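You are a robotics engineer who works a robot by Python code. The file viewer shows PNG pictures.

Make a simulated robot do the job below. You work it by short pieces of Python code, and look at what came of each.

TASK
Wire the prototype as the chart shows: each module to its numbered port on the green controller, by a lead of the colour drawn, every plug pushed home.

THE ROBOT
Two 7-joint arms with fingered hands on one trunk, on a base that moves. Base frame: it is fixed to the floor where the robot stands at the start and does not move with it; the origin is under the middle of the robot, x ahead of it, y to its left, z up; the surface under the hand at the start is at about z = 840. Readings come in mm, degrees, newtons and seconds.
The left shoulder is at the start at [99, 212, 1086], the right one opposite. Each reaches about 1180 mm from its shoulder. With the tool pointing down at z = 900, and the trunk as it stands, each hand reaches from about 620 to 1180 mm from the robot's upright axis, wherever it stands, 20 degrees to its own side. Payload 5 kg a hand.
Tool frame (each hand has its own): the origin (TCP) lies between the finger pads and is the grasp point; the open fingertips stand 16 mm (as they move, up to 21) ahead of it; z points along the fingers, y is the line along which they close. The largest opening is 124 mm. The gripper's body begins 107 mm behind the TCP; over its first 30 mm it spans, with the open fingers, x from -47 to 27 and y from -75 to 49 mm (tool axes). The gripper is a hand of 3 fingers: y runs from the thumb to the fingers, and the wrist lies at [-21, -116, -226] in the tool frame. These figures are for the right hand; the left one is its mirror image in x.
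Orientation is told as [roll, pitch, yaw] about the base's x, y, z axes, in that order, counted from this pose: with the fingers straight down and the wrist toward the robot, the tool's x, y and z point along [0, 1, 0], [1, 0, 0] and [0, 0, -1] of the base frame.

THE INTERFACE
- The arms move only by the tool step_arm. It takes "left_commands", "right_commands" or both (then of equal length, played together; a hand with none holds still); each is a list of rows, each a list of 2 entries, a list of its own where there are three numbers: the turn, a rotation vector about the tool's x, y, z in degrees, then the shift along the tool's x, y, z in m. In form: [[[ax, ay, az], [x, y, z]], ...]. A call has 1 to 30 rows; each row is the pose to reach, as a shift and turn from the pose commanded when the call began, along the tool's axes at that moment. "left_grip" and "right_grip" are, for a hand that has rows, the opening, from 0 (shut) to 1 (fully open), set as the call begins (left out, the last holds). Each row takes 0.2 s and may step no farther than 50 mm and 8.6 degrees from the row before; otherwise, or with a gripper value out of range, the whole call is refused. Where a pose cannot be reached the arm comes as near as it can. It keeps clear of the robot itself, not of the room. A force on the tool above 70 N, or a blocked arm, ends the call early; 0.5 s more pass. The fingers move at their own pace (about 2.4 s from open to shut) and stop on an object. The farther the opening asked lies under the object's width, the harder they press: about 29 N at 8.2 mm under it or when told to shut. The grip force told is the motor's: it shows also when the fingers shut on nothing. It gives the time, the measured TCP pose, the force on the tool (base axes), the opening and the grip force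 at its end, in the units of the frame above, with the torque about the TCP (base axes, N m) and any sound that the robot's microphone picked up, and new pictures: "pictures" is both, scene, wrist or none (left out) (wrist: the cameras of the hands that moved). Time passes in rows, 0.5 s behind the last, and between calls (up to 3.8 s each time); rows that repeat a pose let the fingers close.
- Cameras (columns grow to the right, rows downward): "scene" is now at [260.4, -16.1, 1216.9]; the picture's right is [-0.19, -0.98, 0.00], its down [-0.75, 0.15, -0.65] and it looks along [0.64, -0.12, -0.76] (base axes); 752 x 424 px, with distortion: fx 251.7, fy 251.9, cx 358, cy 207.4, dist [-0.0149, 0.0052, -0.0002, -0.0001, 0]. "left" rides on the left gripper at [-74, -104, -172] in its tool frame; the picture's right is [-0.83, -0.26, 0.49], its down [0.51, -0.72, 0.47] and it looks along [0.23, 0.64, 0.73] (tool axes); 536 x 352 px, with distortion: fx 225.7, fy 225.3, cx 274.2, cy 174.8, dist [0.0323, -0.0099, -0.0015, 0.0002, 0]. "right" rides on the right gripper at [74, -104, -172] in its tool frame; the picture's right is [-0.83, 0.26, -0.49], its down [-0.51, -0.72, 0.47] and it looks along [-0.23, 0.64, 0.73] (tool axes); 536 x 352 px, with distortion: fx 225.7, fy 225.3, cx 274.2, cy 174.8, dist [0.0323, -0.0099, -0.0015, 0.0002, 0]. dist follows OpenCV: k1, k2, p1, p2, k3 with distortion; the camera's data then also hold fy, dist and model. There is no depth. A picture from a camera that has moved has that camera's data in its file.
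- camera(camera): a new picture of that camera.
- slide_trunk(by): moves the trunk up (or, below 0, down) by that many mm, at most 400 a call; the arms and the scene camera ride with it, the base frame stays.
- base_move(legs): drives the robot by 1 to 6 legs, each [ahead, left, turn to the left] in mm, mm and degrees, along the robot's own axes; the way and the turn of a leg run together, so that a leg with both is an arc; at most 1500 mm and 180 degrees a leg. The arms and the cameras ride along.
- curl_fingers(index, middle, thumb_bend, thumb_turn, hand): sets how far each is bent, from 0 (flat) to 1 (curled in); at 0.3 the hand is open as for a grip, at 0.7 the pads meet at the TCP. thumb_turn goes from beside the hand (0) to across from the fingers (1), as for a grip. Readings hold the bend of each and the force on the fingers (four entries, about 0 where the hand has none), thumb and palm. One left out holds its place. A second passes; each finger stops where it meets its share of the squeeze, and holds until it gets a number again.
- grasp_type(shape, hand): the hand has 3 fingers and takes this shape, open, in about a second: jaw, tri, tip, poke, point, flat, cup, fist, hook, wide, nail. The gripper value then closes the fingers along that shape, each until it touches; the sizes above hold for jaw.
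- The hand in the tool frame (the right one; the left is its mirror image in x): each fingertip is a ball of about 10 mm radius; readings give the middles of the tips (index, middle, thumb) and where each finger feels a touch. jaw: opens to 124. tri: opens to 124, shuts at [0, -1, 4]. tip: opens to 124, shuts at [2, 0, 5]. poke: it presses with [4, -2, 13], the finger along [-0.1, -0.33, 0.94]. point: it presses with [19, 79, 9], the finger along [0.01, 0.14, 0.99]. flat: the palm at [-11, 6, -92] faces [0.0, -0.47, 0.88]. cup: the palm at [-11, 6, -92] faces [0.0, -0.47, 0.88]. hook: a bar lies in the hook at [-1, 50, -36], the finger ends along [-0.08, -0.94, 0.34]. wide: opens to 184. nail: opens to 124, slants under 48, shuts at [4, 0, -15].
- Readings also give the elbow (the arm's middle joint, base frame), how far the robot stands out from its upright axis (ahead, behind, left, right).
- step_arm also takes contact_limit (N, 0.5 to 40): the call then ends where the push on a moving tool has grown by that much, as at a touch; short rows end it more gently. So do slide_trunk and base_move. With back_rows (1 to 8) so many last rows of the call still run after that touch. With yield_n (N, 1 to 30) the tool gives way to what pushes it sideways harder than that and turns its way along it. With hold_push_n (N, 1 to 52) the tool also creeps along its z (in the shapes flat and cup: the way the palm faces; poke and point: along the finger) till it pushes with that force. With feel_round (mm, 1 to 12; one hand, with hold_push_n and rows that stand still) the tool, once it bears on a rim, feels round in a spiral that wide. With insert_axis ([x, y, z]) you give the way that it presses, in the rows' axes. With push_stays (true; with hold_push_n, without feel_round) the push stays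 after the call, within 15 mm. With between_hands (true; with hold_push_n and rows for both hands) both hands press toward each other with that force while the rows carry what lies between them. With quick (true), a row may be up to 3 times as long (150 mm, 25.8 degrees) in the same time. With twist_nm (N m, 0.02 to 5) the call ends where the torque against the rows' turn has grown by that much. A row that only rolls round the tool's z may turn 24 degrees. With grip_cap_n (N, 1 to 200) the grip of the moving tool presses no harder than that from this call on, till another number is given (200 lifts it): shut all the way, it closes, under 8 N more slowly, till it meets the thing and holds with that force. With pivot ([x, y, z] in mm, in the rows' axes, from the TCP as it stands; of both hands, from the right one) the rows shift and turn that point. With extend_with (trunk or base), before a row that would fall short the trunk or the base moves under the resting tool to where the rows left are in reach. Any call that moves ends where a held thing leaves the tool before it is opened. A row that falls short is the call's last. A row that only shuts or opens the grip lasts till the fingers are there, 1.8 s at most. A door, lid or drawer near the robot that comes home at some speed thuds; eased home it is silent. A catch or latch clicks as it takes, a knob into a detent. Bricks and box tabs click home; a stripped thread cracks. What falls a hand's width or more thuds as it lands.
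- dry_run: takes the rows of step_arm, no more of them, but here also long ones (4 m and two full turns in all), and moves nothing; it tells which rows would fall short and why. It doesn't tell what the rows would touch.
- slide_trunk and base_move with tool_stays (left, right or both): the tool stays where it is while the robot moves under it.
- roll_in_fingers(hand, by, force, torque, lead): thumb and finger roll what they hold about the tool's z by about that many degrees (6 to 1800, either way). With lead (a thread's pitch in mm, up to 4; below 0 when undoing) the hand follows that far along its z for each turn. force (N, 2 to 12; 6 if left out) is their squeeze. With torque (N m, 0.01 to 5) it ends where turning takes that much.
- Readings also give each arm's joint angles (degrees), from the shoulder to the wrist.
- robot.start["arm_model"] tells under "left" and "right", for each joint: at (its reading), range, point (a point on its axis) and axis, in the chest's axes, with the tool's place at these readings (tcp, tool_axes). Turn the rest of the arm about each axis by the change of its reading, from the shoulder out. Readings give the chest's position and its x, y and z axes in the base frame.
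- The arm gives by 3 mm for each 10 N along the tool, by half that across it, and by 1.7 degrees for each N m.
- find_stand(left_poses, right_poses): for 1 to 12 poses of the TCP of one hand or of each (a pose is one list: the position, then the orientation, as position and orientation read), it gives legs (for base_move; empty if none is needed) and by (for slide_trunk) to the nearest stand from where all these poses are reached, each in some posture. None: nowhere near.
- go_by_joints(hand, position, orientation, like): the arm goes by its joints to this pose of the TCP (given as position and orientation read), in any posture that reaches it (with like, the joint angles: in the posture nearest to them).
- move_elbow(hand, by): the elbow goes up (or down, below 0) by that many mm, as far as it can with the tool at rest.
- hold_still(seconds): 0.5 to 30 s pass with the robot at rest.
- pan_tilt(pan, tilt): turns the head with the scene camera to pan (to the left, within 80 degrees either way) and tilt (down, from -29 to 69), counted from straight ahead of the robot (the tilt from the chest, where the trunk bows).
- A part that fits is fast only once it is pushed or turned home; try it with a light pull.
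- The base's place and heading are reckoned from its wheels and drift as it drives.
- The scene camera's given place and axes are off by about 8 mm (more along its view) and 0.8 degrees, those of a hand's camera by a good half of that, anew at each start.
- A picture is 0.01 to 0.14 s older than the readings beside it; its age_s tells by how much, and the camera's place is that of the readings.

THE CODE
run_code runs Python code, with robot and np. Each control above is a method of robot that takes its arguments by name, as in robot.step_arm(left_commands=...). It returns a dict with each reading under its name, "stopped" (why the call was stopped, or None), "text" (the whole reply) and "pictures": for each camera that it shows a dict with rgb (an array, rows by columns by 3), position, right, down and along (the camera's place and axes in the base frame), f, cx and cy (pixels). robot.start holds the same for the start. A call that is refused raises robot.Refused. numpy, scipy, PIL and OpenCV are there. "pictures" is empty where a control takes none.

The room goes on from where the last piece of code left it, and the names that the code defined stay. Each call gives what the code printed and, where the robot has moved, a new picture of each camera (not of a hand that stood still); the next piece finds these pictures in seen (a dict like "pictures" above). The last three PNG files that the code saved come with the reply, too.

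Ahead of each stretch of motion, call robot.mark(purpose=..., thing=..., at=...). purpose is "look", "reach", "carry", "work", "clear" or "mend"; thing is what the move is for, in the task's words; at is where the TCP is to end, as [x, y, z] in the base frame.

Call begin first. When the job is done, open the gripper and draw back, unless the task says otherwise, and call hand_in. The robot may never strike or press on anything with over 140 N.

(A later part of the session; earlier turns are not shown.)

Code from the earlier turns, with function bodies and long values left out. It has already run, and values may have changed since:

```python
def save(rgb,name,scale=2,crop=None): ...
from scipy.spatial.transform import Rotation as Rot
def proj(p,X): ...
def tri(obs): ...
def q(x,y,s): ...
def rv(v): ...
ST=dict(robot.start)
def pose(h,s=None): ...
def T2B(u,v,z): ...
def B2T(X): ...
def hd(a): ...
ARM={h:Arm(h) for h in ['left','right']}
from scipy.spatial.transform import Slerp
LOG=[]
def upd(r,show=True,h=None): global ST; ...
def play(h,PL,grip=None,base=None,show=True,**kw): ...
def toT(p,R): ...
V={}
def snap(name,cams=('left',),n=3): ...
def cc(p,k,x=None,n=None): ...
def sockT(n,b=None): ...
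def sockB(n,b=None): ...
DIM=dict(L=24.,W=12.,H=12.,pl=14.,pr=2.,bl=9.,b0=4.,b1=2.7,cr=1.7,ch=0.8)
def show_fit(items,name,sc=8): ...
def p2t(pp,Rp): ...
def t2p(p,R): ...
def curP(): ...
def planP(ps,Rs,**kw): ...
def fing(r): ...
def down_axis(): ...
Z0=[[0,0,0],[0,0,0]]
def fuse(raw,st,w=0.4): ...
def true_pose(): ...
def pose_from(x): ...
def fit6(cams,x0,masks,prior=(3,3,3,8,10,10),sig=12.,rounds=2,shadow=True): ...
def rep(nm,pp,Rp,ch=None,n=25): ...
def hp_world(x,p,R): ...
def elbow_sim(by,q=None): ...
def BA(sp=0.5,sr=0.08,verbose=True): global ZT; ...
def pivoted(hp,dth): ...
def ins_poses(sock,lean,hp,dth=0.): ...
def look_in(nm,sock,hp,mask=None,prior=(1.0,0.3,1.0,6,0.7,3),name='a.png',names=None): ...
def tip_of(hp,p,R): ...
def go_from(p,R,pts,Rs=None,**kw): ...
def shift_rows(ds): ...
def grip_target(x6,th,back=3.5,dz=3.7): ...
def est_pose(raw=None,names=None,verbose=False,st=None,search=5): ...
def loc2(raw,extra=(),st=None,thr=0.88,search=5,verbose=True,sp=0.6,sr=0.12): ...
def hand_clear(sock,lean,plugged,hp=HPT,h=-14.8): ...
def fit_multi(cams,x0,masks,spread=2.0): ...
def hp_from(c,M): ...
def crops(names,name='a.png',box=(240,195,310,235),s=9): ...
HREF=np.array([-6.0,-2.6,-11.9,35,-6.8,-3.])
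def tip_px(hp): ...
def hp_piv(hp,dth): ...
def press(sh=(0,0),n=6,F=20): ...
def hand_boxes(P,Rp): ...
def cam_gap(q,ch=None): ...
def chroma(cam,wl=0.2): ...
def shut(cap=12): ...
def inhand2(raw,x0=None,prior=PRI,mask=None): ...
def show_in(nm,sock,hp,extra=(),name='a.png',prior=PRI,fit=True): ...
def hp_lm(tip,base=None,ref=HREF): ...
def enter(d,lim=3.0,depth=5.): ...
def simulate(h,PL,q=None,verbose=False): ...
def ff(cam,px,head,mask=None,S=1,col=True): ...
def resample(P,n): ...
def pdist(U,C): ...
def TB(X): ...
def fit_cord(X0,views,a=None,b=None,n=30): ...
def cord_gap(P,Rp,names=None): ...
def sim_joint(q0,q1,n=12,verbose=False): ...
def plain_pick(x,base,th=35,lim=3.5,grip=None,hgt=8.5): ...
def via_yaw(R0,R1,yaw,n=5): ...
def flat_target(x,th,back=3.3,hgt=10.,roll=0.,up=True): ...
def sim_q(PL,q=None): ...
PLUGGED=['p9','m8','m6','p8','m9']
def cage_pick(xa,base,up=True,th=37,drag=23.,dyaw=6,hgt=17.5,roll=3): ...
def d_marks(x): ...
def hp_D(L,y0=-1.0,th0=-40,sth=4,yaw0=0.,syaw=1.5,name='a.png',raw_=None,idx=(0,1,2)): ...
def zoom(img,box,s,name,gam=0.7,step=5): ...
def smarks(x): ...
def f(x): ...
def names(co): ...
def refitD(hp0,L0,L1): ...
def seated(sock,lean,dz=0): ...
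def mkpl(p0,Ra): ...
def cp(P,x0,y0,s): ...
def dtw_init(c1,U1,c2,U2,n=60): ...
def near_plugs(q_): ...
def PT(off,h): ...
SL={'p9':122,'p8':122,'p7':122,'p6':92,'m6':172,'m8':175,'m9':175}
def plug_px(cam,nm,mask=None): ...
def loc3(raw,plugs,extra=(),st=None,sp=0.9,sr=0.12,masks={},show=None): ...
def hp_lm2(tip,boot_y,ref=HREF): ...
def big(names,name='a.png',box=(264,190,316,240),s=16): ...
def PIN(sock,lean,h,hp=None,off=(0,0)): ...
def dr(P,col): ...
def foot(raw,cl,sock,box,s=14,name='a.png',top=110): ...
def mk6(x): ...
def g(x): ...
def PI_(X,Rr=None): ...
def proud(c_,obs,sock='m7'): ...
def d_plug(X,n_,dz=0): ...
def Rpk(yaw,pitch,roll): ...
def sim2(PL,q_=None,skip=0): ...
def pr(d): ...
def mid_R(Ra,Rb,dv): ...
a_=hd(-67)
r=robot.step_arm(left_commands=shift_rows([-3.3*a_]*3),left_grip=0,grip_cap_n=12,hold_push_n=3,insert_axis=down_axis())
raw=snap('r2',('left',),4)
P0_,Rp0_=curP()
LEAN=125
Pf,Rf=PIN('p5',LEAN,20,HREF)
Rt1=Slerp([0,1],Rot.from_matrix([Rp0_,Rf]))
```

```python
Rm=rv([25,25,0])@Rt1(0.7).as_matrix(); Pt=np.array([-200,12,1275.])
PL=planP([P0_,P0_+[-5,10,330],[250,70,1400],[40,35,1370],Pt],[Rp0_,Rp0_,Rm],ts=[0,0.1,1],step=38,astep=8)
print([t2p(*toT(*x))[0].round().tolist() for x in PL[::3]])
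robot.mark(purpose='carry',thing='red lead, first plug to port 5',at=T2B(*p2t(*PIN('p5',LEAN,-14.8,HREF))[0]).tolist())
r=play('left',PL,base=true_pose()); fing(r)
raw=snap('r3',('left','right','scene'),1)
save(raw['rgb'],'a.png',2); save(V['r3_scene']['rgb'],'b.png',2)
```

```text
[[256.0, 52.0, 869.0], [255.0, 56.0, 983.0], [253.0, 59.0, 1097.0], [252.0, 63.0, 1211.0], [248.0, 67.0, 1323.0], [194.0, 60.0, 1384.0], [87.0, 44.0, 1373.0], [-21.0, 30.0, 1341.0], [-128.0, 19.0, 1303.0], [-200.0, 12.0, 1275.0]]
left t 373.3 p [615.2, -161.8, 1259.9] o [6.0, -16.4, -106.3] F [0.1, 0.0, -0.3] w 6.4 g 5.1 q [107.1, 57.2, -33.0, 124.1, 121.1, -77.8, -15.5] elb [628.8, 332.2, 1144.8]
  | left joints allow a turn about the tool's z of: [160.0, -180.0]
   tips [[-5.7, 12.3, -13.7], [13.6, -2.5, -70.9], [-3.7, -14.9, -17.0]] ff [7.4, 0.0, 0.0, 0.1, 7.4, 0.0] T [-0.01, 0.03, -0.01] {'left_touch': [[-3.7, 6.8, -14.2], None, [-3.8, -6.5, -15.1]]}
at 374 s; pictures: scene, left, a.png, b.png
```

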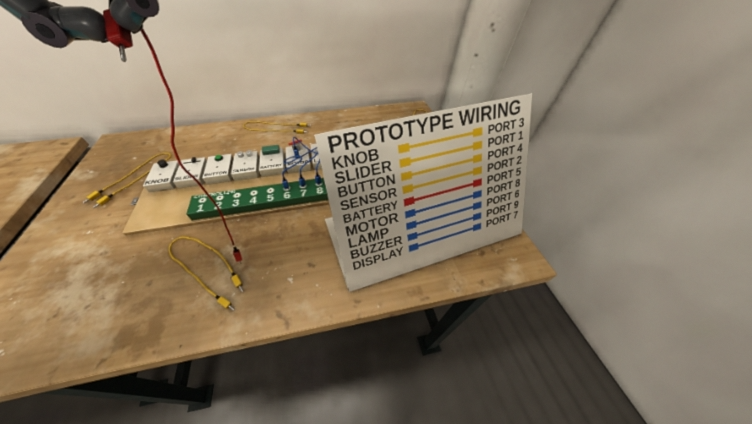

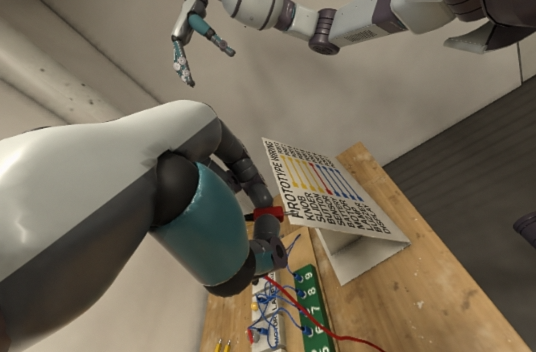

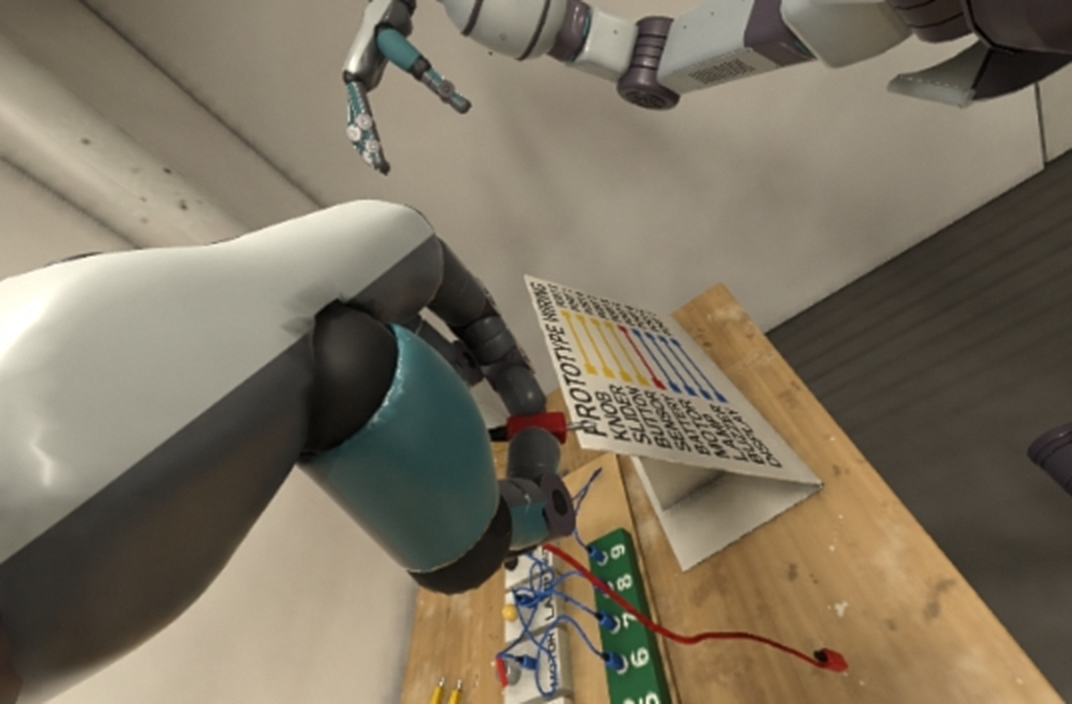

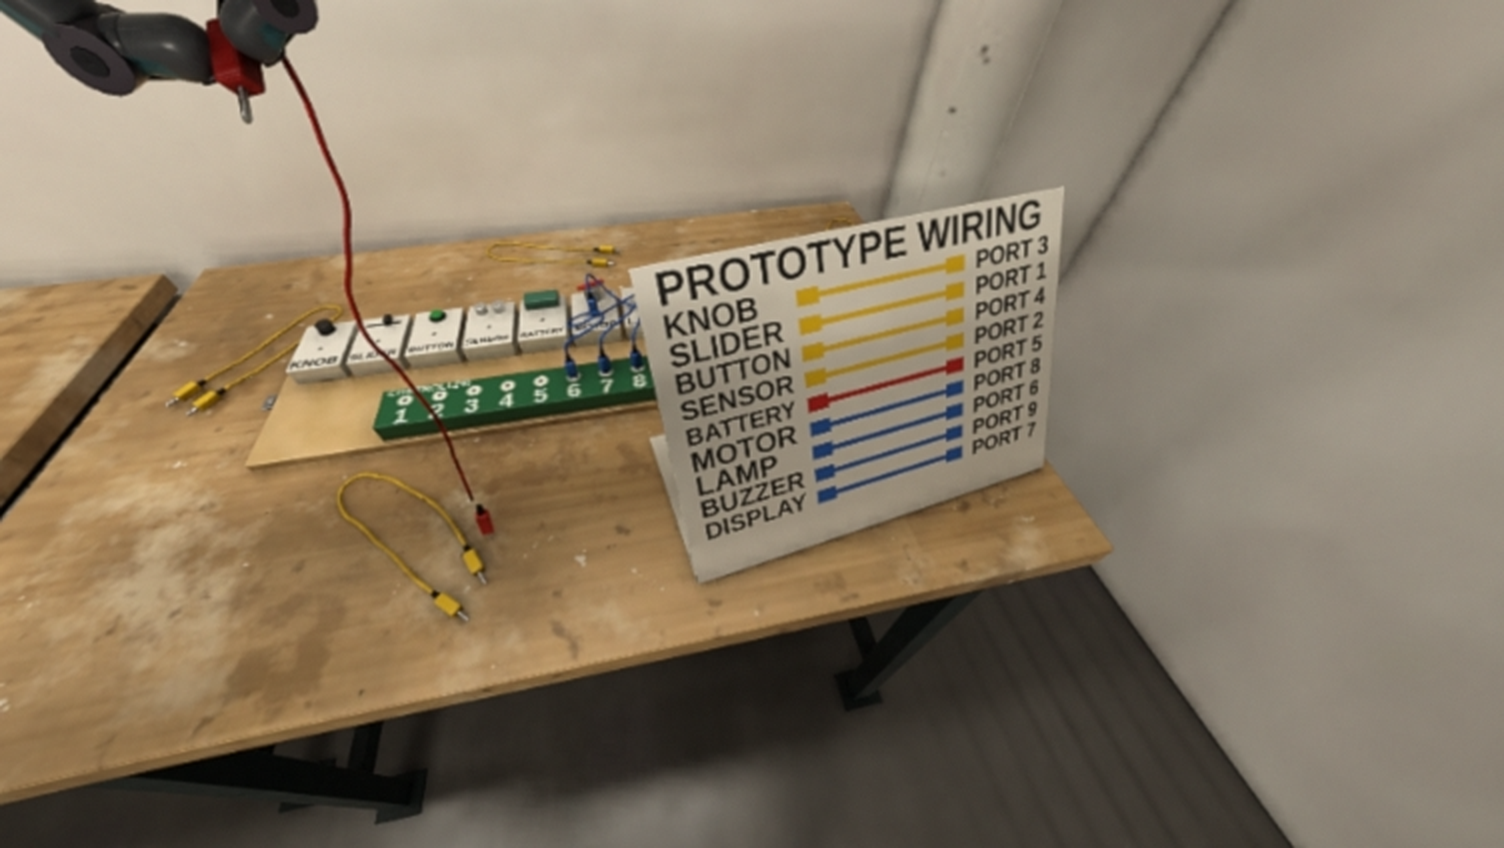

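```python
cs=cc(V['r3_scene'],'scene'); cl=cc(fuse(raw,ST),'left')
a1=q(485,521,2); a2=q(832,659,2)
print(B2T(tri([(cs,a1),(cl,a2)])[0] if isinstance(tri([(cs,a1),(cl,a2)]),tuple) else tri([(cs,a1),(cl,a2)])))
P0_,Rp0_=curP()
PL2=planP([P0_,P0_+[0,-4,-120],Pf+[-90,-5,130],Pf+[0,0,40],Pf],[Rp0_,Rf,Rf],ts=[0,0.85,1],step=26,astep=7)
for by in (0,60,100,140):
    q_=elbow_sim(by); print(by,q_.round(),end=' '); pr(sim2(PL2+planP([Pf,Pf-[0,0,40]],[Rf,Rf]),q_))
```

```text
[-218.77573039   26.90499758  934.92692295]
0 [107.  57. -33. 124. 121. -78. -16.] {'n': 20, 'q': [68.0, 41.0, -32.0, 96.0, 116.0, -82.0, -129.0], 'ez': 903, 'err': 0.0, 'mm': 14, 'jump': 8, 'cam': 79, 'chart': 84, 'table': -24, 'boxes': 0, 'feat': 100, 'plugs': 17}
60 [120.  64. -51. 124. 128. -69. -22.] {'n': 20, 'q': [79.0, 50.0, -51.0, 96.0, 128.0, -72.0, -136.0], 'ez': 977, 'err': 0.0, 'mm': 14, 'jump': 8, 'cam': 99, 'chart': 84, 'table': 49, 'boxes': 0, 'feat': 102, 'plugs': 17}
100 [134.  68. -67. 124. 132. -64. -26.] {'n': 20, 'q': [90.0, 54.0, -67.0, 96.0, 137.0, -65.0, -142.0], 'ez': 1034, 'err': 0.0, 'mm': 14, 'jump': 8, 'cam': 99, 'chart': 84, 'table': 49, 'boxes': 0, 'feat': 103, 'plugs': 17}
140 [150.  69. -86. 124. 138. -59. -32.] {'n': 20, 'q': [102.0, 55.0, -83.0, 96.0, 147.0, -61.0, -148.0], 'ez': 1086, 'err': 0.0, 'mm': 14, 'jump': 8, 'cam': 99, 'chart': 84, 'table': 49, 'boxes': 0, 'feat': 103, 'plugs': 17}
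at 377 s; pictures: none, as the robot has not moved
```

```python
r=robot.move_elbow(hand='left',by=85); upd(r,True,'left')
P0_,Rp0_=curP()
PL2=planP([P0_,P0_+[3,-55,-60],P0_+[0,-30,-170],Pf+[-90,-10,130],Pf+[0,0,40],Pf],[Rp0_,Rf,Rf],ts=[0,0.85,1],step=24,astep=7)
print([t2p(*toT(*x))[0].round().tolist() for x in PL2[::2]])
d=sim2(PL2); pr(d)
if d['chart']>35 and d['table']>30 and d['err']<0.01 and d['plugs']>8:
    r=play('left',PL2,base=true_pose()); fing(r)
    raw=snap('r4',('left','right','scene'),3)
    save(raw['rgb'],'a.png',2); save(V['r4_scene']['rgb'],'b.png',3,(150,130,380,330))
    zoom(raw,(240,180,350,250),11,'c.png',gam=0.7)
```

```text
left t 382.9 p [615.6, -161.4, 1259.5] o [5.7, -16.2, -106.6] F [-0.5, 0.0, 0.6] w 6.2 g 5.2 q [129.2, 66.8, -61.7, 123.9, 131.2, -65.9, -25.1] elb [580.6, 383.3, 1230.5]
[[-201.0, 7.0, 1265.0], [-200.0, -18.0, 1227.0], [-200.0, -30.0, 1183.0], [-198.0, -23.0, 1138.0], [-176.0, -15.0, 1099.0], [-136.0, -11.0, 1078.0], [-96.0, -8.0, 1055.0], [-59.0, -5.0, 1027.0], [-28.0, -2.0, 994.0], [-6.0, 1.0, 954.0], [-2.0, 1.0, 930.0]]
{'n': 21, 'q': [89.0, 53.0, -61.0, 98.0, 135.0, -68.0, -136.0], 'ez': 1031, 'err': 0.0, 'mm': 11, 'jump': 9, 'cam': 99, 'chart': 79, 'table': 89, 'boxes': 39, 'feat': 109, 'plugs': 20}
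left t 387.8 p [800.3, -245.0, 923.6] o [55.0, -6.8, -165.9] F [0.3, -0.3, -1.2] w 6.2 g 5.1 q [88.6, 53.0, -60.3, 97.5, 134.9, -68.1, -136.3] elb [618.2, 307.7, 1029.1]
  | left joints allow a turn about the tool's z of: [70.0, -140.0]
   tips [[-5.7, 12.3, -13.7], [13.0, -2.5, -69.6], [-3.7, -14.9, -17.0]] ff [4.7, 0.0, 0.0, 0.0, 4.7, 0.1] T [0.0, 0.03, -0.02] {'left_touch': [[-5.0, 5.6, -15.0], None, [-4.8, -7.0, -15.8]]}
at 388 s; pictures: scene, left, a.png, b.png, c.png
```

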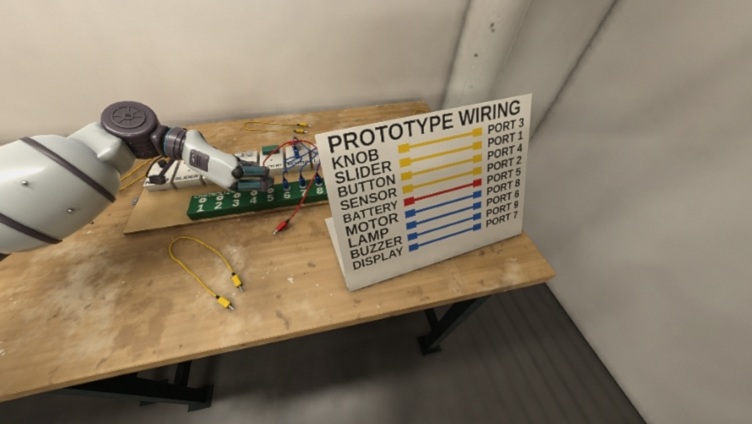

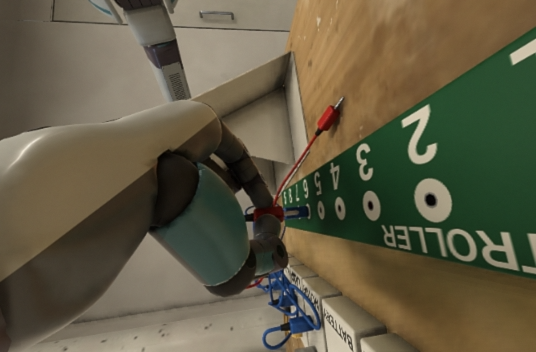

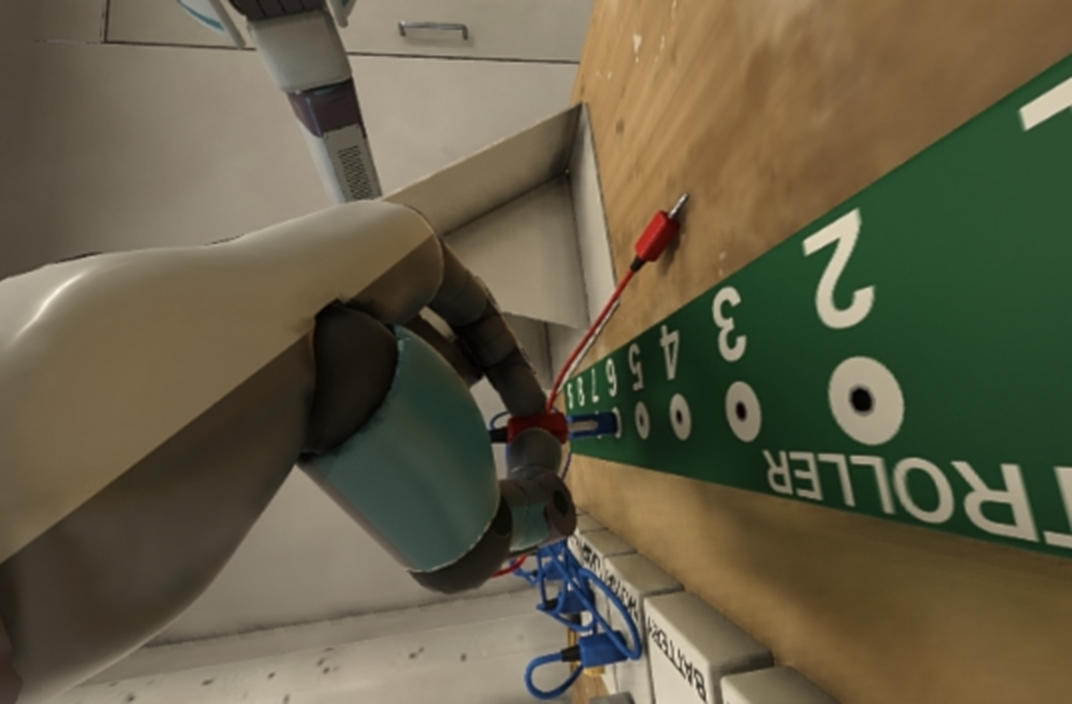

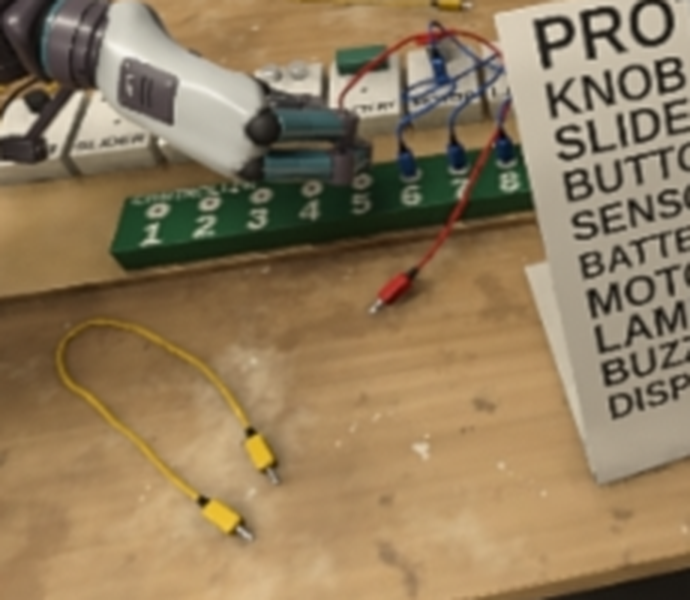

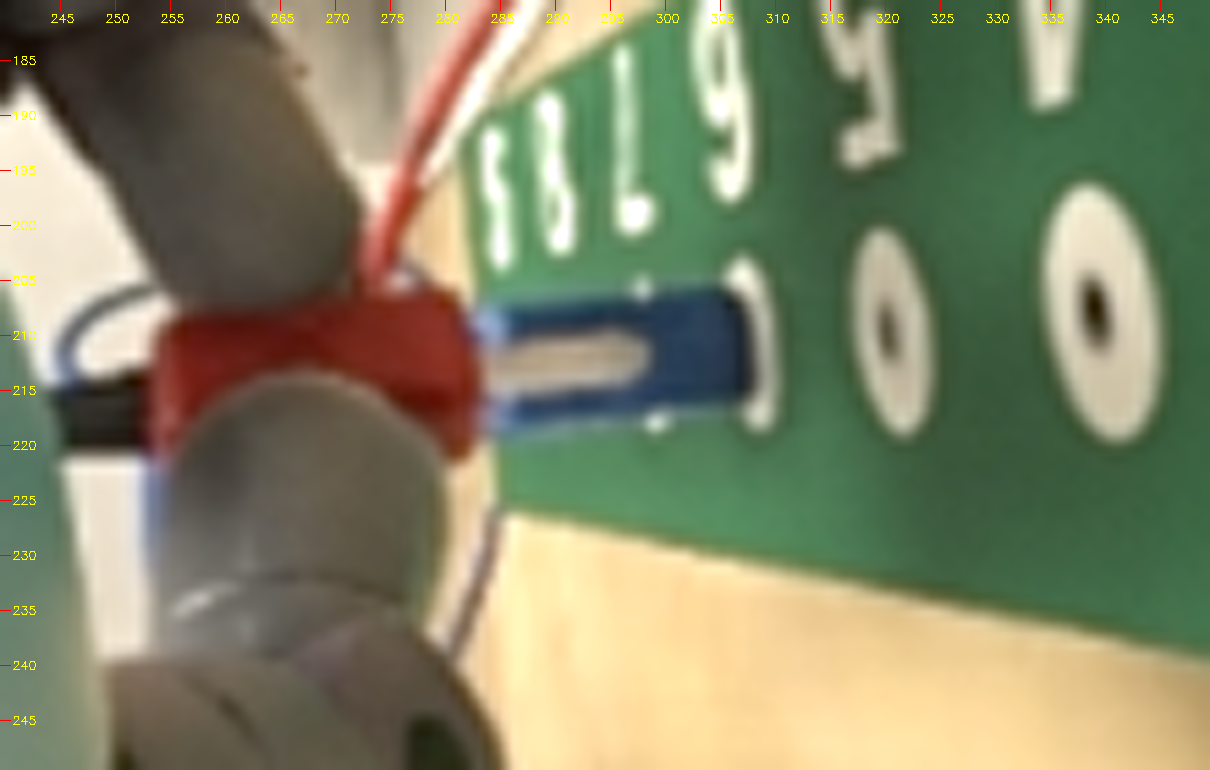

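```python
HP=hp_lm2(np.array([298.5,211.9]),217.4)
pB,RB,cl=loc2(raw); p,R=toT(pB,RB)
d=tip_of(HP,p,R)-sockT('p5'); print(d.round(1),hp_world(HP,p,R)[1][:,0].round(3))
P,Rp=PIN('p5',LEAN,4,HP); P0_,Rp0_=t2p(p,R); print((P-P0_).round(1),np.degrees(Rot.from_matrix(Rp@Rp0_.T).as_rotvec()).round(1))
```

```text
lm2 [-0.6  0.1 -1.5  0.3] [ -5.7  -2.2 -12.3  33.5  -6.7  -3. ] [ 0.   0.   0.   0.2 -0.2  0.3]
n [-0.18  0.36 -0.02 -0.02 -0.03  0.02] {'p3': [-0.0, -0.2], 'p4': [0.0, -0.1], 'p5': [0.1, 0.1]}
[ 0.3 -0.8 19.8] [-0.016  0.022 -1.   ]
[ -0.8   1.5 -15.8] [-1.2 -0.9  0.2]
at 388 s; pictures: none, as the robot has not moved
```

```python
P,Rp=PIN('p5',LEAN,3.5,HP)
r=play('left',planP([P0_,P],[Rp0_,Rp],step=10),base=(pB,RB)); 
raw=snap('r5',('left',),4); pB,RB,cl=loc2(raw); p,R=toT(pB,RB)
d=tip_of(HP,p,R)-sockT('p5'); print(d.round(1),hp_world(HP,p,R)[1][:,0].round(3))
big(['r4','r5'],'a.png',box=(245,190,330,235),s=9)
```

```text
left t 388.7 p [800.6, -243.8, 907.8] o [56.6, -6.7, -165.7] F [0.1, 0.1, -0.8] w 6.2 g 5.7 q [86.2, 53.1, -59.5, 97.4, 134.8, -67.0, -138.8] elb [611.8, 308.2, 1019.2]
  | left joints allow a turn about the tool's z of: [70.0, -140.0]
n [ 0.48  0.14 -0.13 -0.01  0.05 -0.  ] {'p3': [-0.1, -0.1], 'p4': [-0.1, 0.0]}
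[ 0.3 -0.   3.9] [-0.001  0.002 -1.   ]
at 389 s; pictures: scene, left, a.png
```

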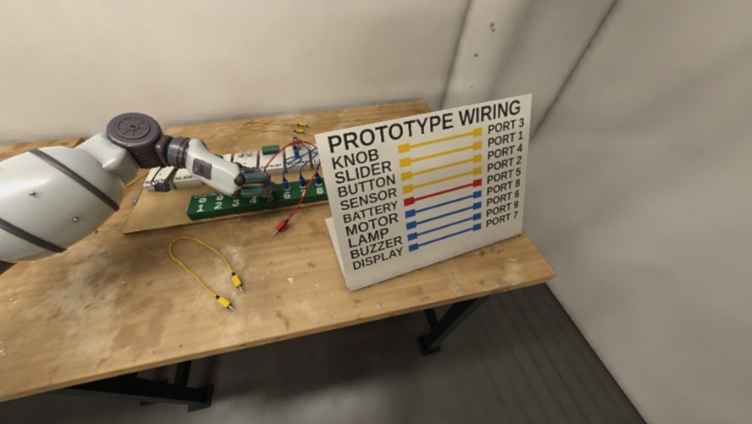

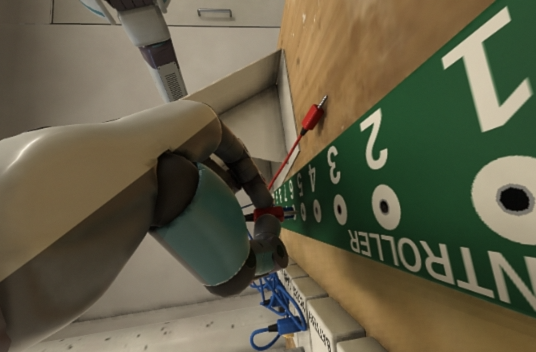

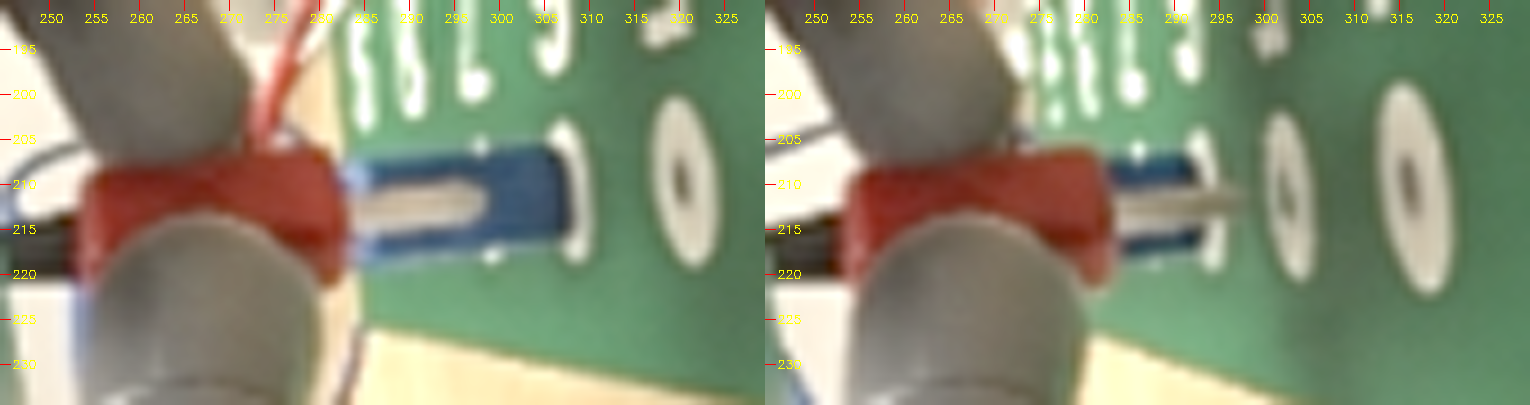

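```python
robot.mark(purpose='work',thing='red plug into port 5',at=T2B(*p2t(*PIN('p5',LEAN,-14.8,HP))[0]).tolist())
r=enter(d,lim=4,depth=4.5)
raw=snap('r6',('left',),4); pB,RB,cl=loc2(raw); p,R=toT(pB,RB); print((tip_of(HP,p,R)-sockT('p5')).round(1))
big(['r5','r6'],'a.png',box=(245,190,330,235),s=9)
```

```text
left t 389.8 p [800.4, -241.5, 900.7] o [56.4, -6.7, -165.4] F [-0.7, 0.3, 2.5] w 6.6 g 6.8 q [85.6, 53.0, -59.4, 97.1, 134.6, -67.0, -139.3] elb [607.0, 306.3, 1016.5]
  | left joints allow a turn about the tool's z of: [70.0, -140.0]
   tips [[-5.7, 12.3, -13.7], [13.0, -2.5, -69.6], [-3.7, -14.9, -17.0]] ff [4.9, 0.1, 0.0, 0.1, 5.1, 0.0] T [0.06, -0.01, -0.01] {'left_touch': [[-4.5, 5.8, -14.9], None, [-4.8, -6.1, -16.3]]}
n [-0.23  0.87 -0.07 -0.06 -0.02  0.02] {'p3': [0.1, -0.4]}
[-0.1  1.6 -3.4]
at 390 s; pictures: scene, left, a.png
```

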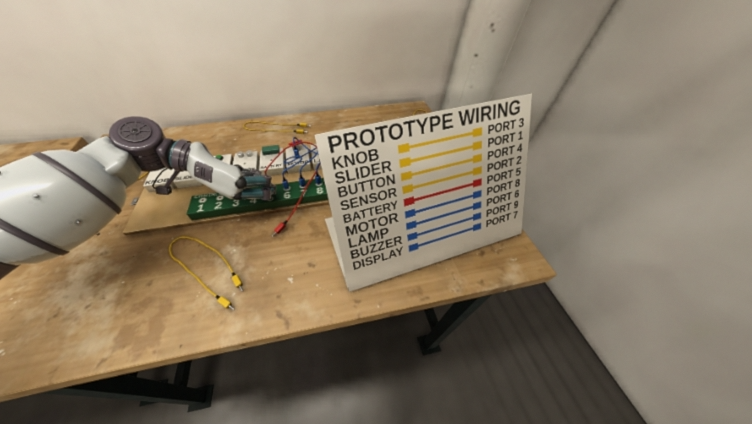

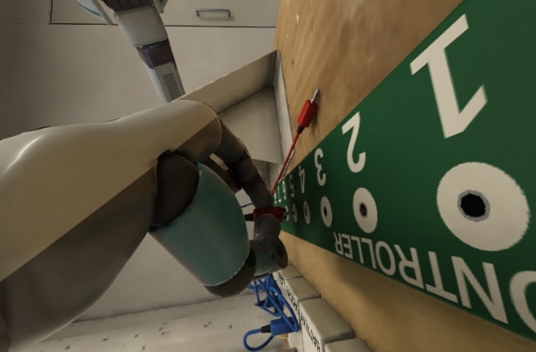

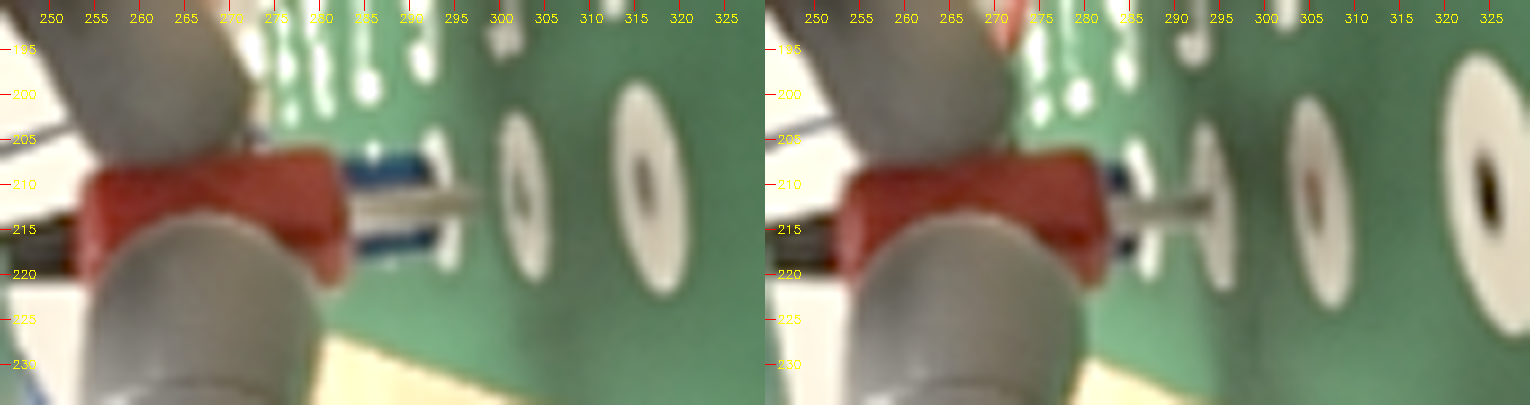

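```python
r=press((-0.5,-0.3),n=9,F=24)
raw=snap('r7',('left',),4)
big(['r6','r7'],'a.png',box=(245,190,330,235),s=9)
```

```text
left t 392.0 p [800.1, -241.0, 884.8] o [56.5, -6.7, -165.5] F [1.4, 2.5, 19.2] w 6.9 g 29.2 q [84.0, 52.6, -59.1, 96.3, 134.0, -67.0, -140.6] elb [605.0, 308.0, 1005.7]
  | left joints allow a turn about the tool's z of: [70.0, -150.0] | heard: snap
   tips [[-5.7, 12.3, -13.7], [13.1, -3.3, -70.8], [1.4, -14.5, -17.8]] ff [26.3, 0.0, 0.0, 0.0, 29.4, 0.1] T [0.13, 0.16, 0.01] {'left_touch': [[-1.3, 5.4, -8.0], None, [3.5, -5.7, -11.6]]}
at 392 s; pictures: scene, left, a.png
```

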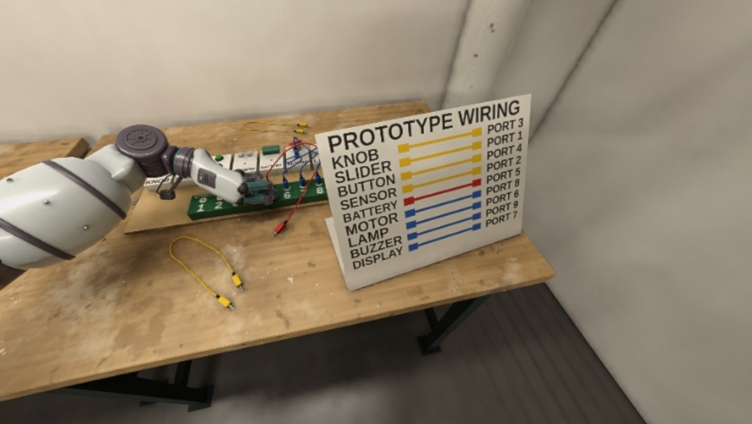

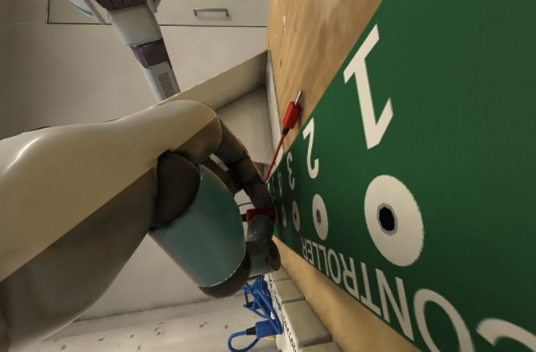

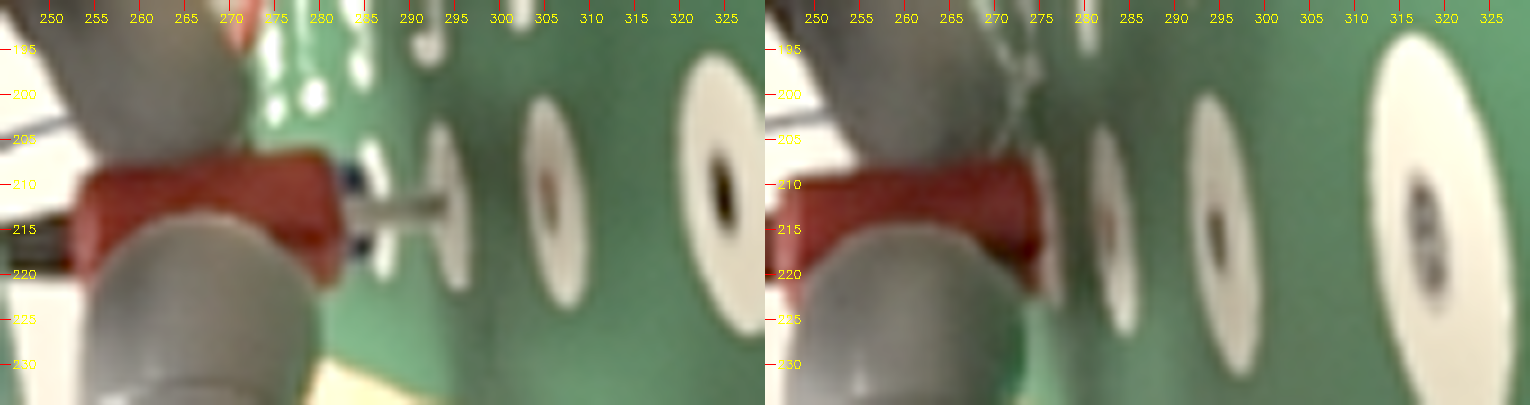

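```python
def pull(dz=15.5):
    r=robot.step_arm(left_commands=shift_rows([[0,0,dz*0.55],[0,0,dz]])); upd(r,True,'left'); fing(r); return r
r=pull()
raw=snap('r8',('left','scene','right'),4)
big(['r7','r8'],'a.png',box=(245,190,330,235),s=9)
PLUGGED.append('p5'); SL['p5']=LEAN
pB,RB,cl=loc2(raw); cs=cc(V['r8_scene'],'scene')
zoom(raw,(255,80,335,190),9,'b.png',gam=0.7)
zoom(V['r8_scene'],(240,130,340,250),8,'c.png',gam=0.7,step=10)
```

```text
left t 392.9 p [800.5, -243.1, 887.4] o [56.2, -6.8, -165.5] F [0.0, 4.9, -8.3] w 5.5 g 29.2 q [84.1, 52.6, -58.7, 96.6, 133.7, -67.2, -139.8] elb [610.0, 307.1, 1006.5]
  | left joints allow a turn about the tool's z of: [70.0, -140.0]
   tips [[-6.1, 11.9, -14.0], [13.1, -3.3, -70.8], [-1.1, -14.3, -17.3]] ff [24.5, 0.0, 0.1, 0.0, 26.2, 0.0] T [-0.05, -0.01, 0.0] {'left_touch': [[-0.9, 4.2, -9.7], None, [0.7, -6.1, -11.0]]}
n [ 0.07  0.45 -0.11 -0.01  0.    0.01] {'p1': [-0.1, -0.4]}
at 393 s; pictures: scene, left, a.png, b.png, c.png
```

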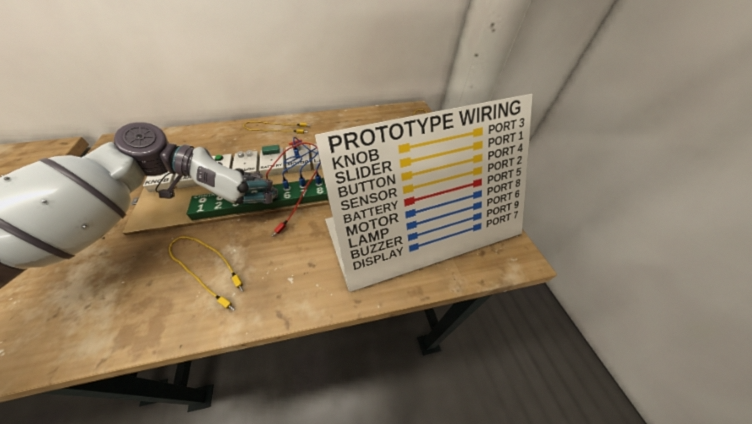

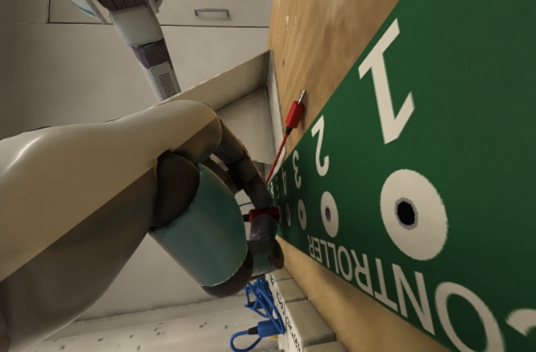

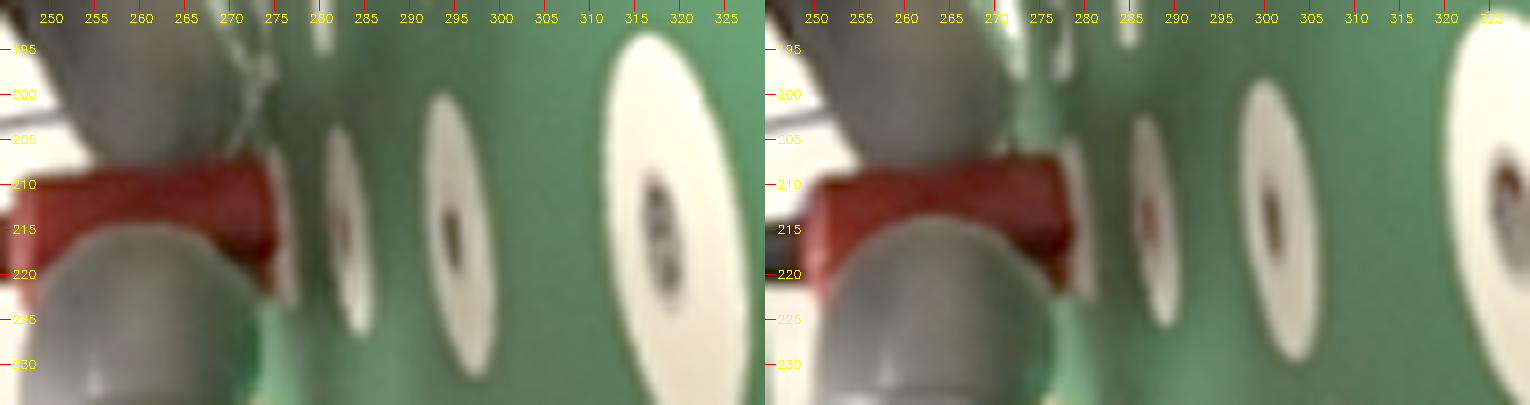

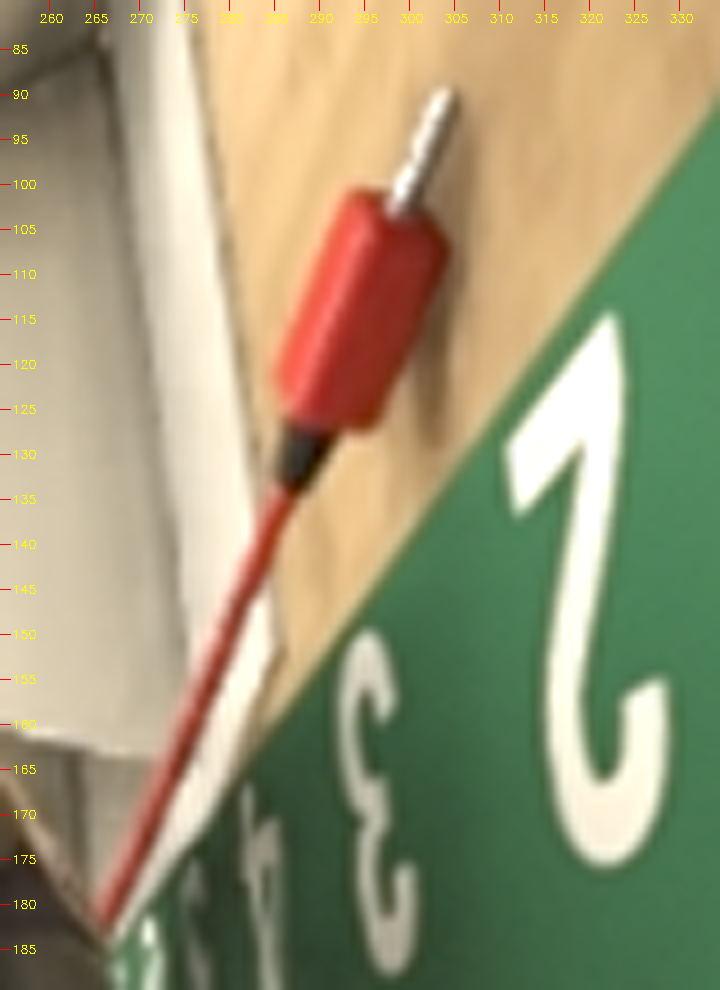

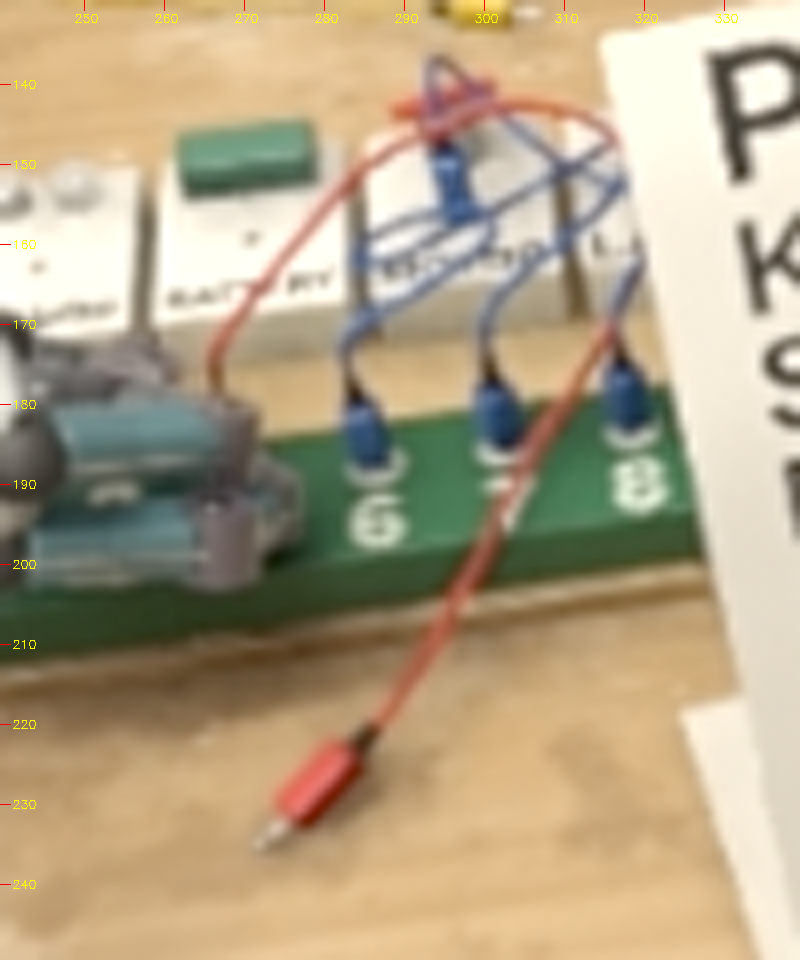

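```python
t_,e1=tri([(cl,np.array([303.8,89.5])),(cs,np.array([271.8,235.5]))]); b_,e2=tri([(cl,np.array([286.5,134.])),(cs,np.array([286.5,220.5]))])
t_=B2T(t_); b_=B2T(b_); a_=(t_-b_); print(t_.round(1),b_.round(1),np.linalg.norm(a_).round(1),e1,e2); a_/=np.linalg.norm(a_)
print(np.degrees(np.arctan2(a_[1],a_[0])),np.degrees(np.arcsin(a_[2])))
print(proj(cs,[sockB(n_) for n_ in ('m5','m4','p6','p7')]))
```

```text
[-113.6    3.8  844.1] [-85.1 -33.3 856.7] 48.5 [array([-0.4,  0.9]), array([-0.2,  0.3])] [array([ 0.3, -0.5]), array([ 0.1, -0.3])]
127.53962859692427 -15.04092784054184
[[271.01462941 159.60617334]
 [244.23099712 163.01731049]
 [286.61844184 187.79978461]
 [302.73979512 185.52013034]]
at 393 s; pictures: none, as the robot has not moved
```

```python
c0=t_-27.4*a_
best_=None
for rl in (-30,0,30):
    x6=fit6([chroma(cl),chroma(cs)],[*c0,127.5,-15,rl],[None,None],prior=(3,3,3,8,10,30))
    print(x6.round(1))
    if rl==0: xB=x6
show_fit([(cl,*pose_from(xB),DIM),(cs,*pose_from(xB),DIM)],'a.png')
for th in (15,20,25,35):
    for up in (True,False):
        P,Rp=flat_target([xB[0],xB[1],xB[3]],th,hgt=14,up=up); rep('th%d up%d'%(th,up),P,Rp)
```

```text
[-98.2 -15.3 850.6 127.1 -14.8 -33.9]
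[-98.5 -15.8 850.5 126.  -14.8   4.5]
[-98.6 -15.8 850.5 126.3 -15.    5. ]
th15 up1 36 q[91, 33, -63, 94, 107, -108, -72] {'table': 59, 'boxes': 6, 'plugs': 24}
th15 up0 -58 q[44, -14, -21, 123, -57, -115, 19] {'chart': -48, 'table': -33, 'boxes': 2, 'plugs': 30}
th20 up1 34 q[106, 35, -85, 92, -62, 99, 106] {'table': 58, 'boxes': 4, 'plugs': 18}
th20 up0 -50 q[156, 2, -147, 121, 86, -71, 136] {'chart': -40, 'table': 57, 'boxes': 0, 'plugs': 27}
th25 up1 32 q[98, 32, -75, 89, 113, -108, -69] {'table': 56, 'boxes': 2, 'plugs': 12}
th25 up0 -49 q[138, 19, -126, 118, 76, -100, 128] {'chart': -39, 'table': 54, 'boxes': 0, 'plugs': 25}
th35 up1 24 q[112, 29, -97, 84, 125, -104, -70] {'table': 51, 'boxes': -2, 'feat': 42, 'plugs': 0}
th35 up0 -54 q[129, 20, -118, 113, 74, -115, 119] {'chart': -44, 'table': 49, 'boxes': -4, 'plugs': 19}
at 393 s; pictures: a.png
```

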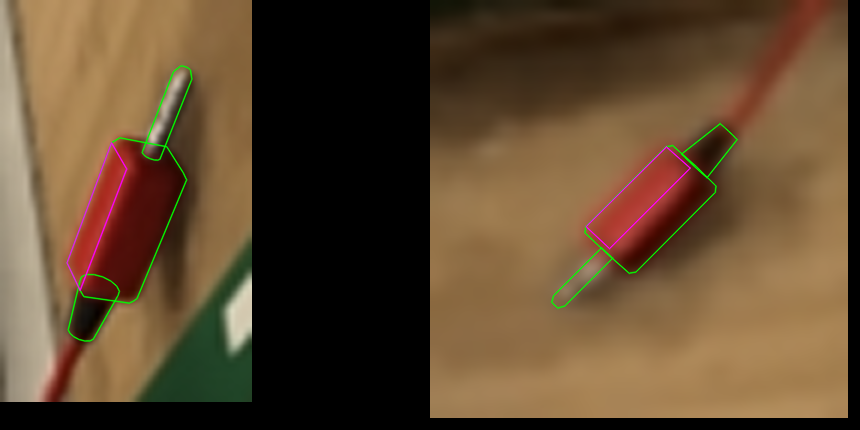

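```python
robot.mark(purpose='clear',thing='red plug in port 5',at=(pose('left')[0]+[-10,30,45]).tolist())
r=robot.step_arm(left_commands=[Z0],left_grip=21/124); upd(r,True,'left'); fing(r)
P0_,Rp0_=curP()
P,Rp=grip_target(xB,20); Ph=P-30*Rp[:,2]
print(P.round(1),Ph.round(1)); print(ARM['left'].lo if hasattr(ARM['left'],'lo') else [k for k in vars(ARM['left'])])
P1=P0_-22*Rp0_[:,2]+[0,0,8]; P2=P0_-45*Rp0_[:,2]+[0,0,35]
for dv in ([0,0,0],[15,0,0],[-15,0,0],[0,15,0],[0,-15,0],[0,0,15],[0,0,-15]):
    PL=planP([P0_,P1,P2],[Rp0_,Rp0_],step=16,e1=False)+planP([P2,P2+[-30,10,40],Ph+[0,0,90],Ph-30*Rp[:,2],Ph],[Rp0_,mid_R(Rp0_,Rp,dv),Rp,Rp],ts=[0,0.4,0.8,1],step=25,astep=8,e0=False)
    print(dv,end=' '); pr(sim2(PL+planP([Ph,P],[Rp,Rp]),skip=4))
```

```text
left t 395.0 p [799.4, -242.1, 888.8] o [56.4, -6.7, -165.5] F [0.8, 0.5, -0.8] w 22.5 g 0.0 q [84.0, 52.5, -58.5, 96.7, 133.7, -67.2, -139.9] elb [606.4, 309.5, 1005.1]
  | left joints allow a turn about the tool's z of: [70.0, -150.0]
   tips [[-5.3, 21.0, -15.0], [13.3, -4.1, -57.8], [-2.6, -22.3, -17.3]] ff [0.0, 0.0, 0.0, 0.1, 0.0, 0.1] T [0.01, -0.02, 0.01] {}
[-95.7 -19.5 854.9] [-89.7 -27.8 883.1]
['h', 'q0', 'rng', 'pt', 'ax', 'tcp', 'Rt', 'K', 'K2']
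[0, 0, 0] {'n': 19, 'q': [107.0, 35.0, -86.0, 92.0, 119.0, -98.0, -75.0], 'ez': 1081, 'err': 0.0, 'mm': 14, 'jump': 9, 'cam': 32, 'chart': 65, 'table': 58, 'boxes': 4, 'feat': 87, 'plugs': 17}
[15, 0, 0] {'n': 20, 'q': [106.0, 35.0, -86.0, 92.0, 118.0, -98.0, -75.0], 'ez': 1078, 'err': 0.0, 'mm': 14, 'jump': 8, 'cam': 32, 'chart': 58, 'table': 58, 'boxes': 4, 'feat': 87, 'plugs': 17}
[-15, 0, 0] {'n': 20, 'q': [107.0, 35.0, -87.0, 92.0, 119.0, -98.0, -75.0], 'ez': 1084, 'err': 0.0, 'mm': 14, 'jump': 9, 'cam': 33, 'chart': 70, 'table': 58, 'boxes': 4, 'feat': 87, 'plugs': 17}
[0, 15, 0] {'n': 20, 'q': [107.0, 35.0, -87.0, 92.0, 119.0, -98.0, -75.0], 'ez': 1083, 'err': 0.0, 'mm': 14, 'jump': 8, 'cam': 33, 'chart': 70, 'table': 58, 'boxes': 4, 'feat': 87, 'plugs': 17}
[0, -15, 0] {'n': 20, 'q': [106.0, 35.0, -86.0, 92.0, 118.0, -98.0, -75.0], 'ez': 1077, 'err': 0.0, 'mm': 14, 'jump': 9, 'cam': 32, 'chart': 59, 'table': 58, 'boxes': 4, 'feat': 87, 'plugs': 17}
[0, 0, 15] {'n': 20, 'q': [106.0, 35.0, -86.0, 92.0, 119.0, -98.0, -75.0], 'ez': 1080, 'err': 0.0, 'mm': 14, 'jump': 10, 'cam': 32, 'chart': 63, 'table': 58, 'boxes': 4, 'feat': 87, 'plugs': 17}
[0, 0, -15] {'n': 20, 'q': [107.0, 35.0, -86.0, 92.0, 119.0, -98.0, -75.0], 'ez': 1081, 'err': 0.0, 'mm': 14, 'jump': 7, 'cam': 32, 'chart': 65, 'table': 58, 'boxes': 4, 'feat': 87, 'plugs': 17}
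at 395 s; pictures: scene, left
```

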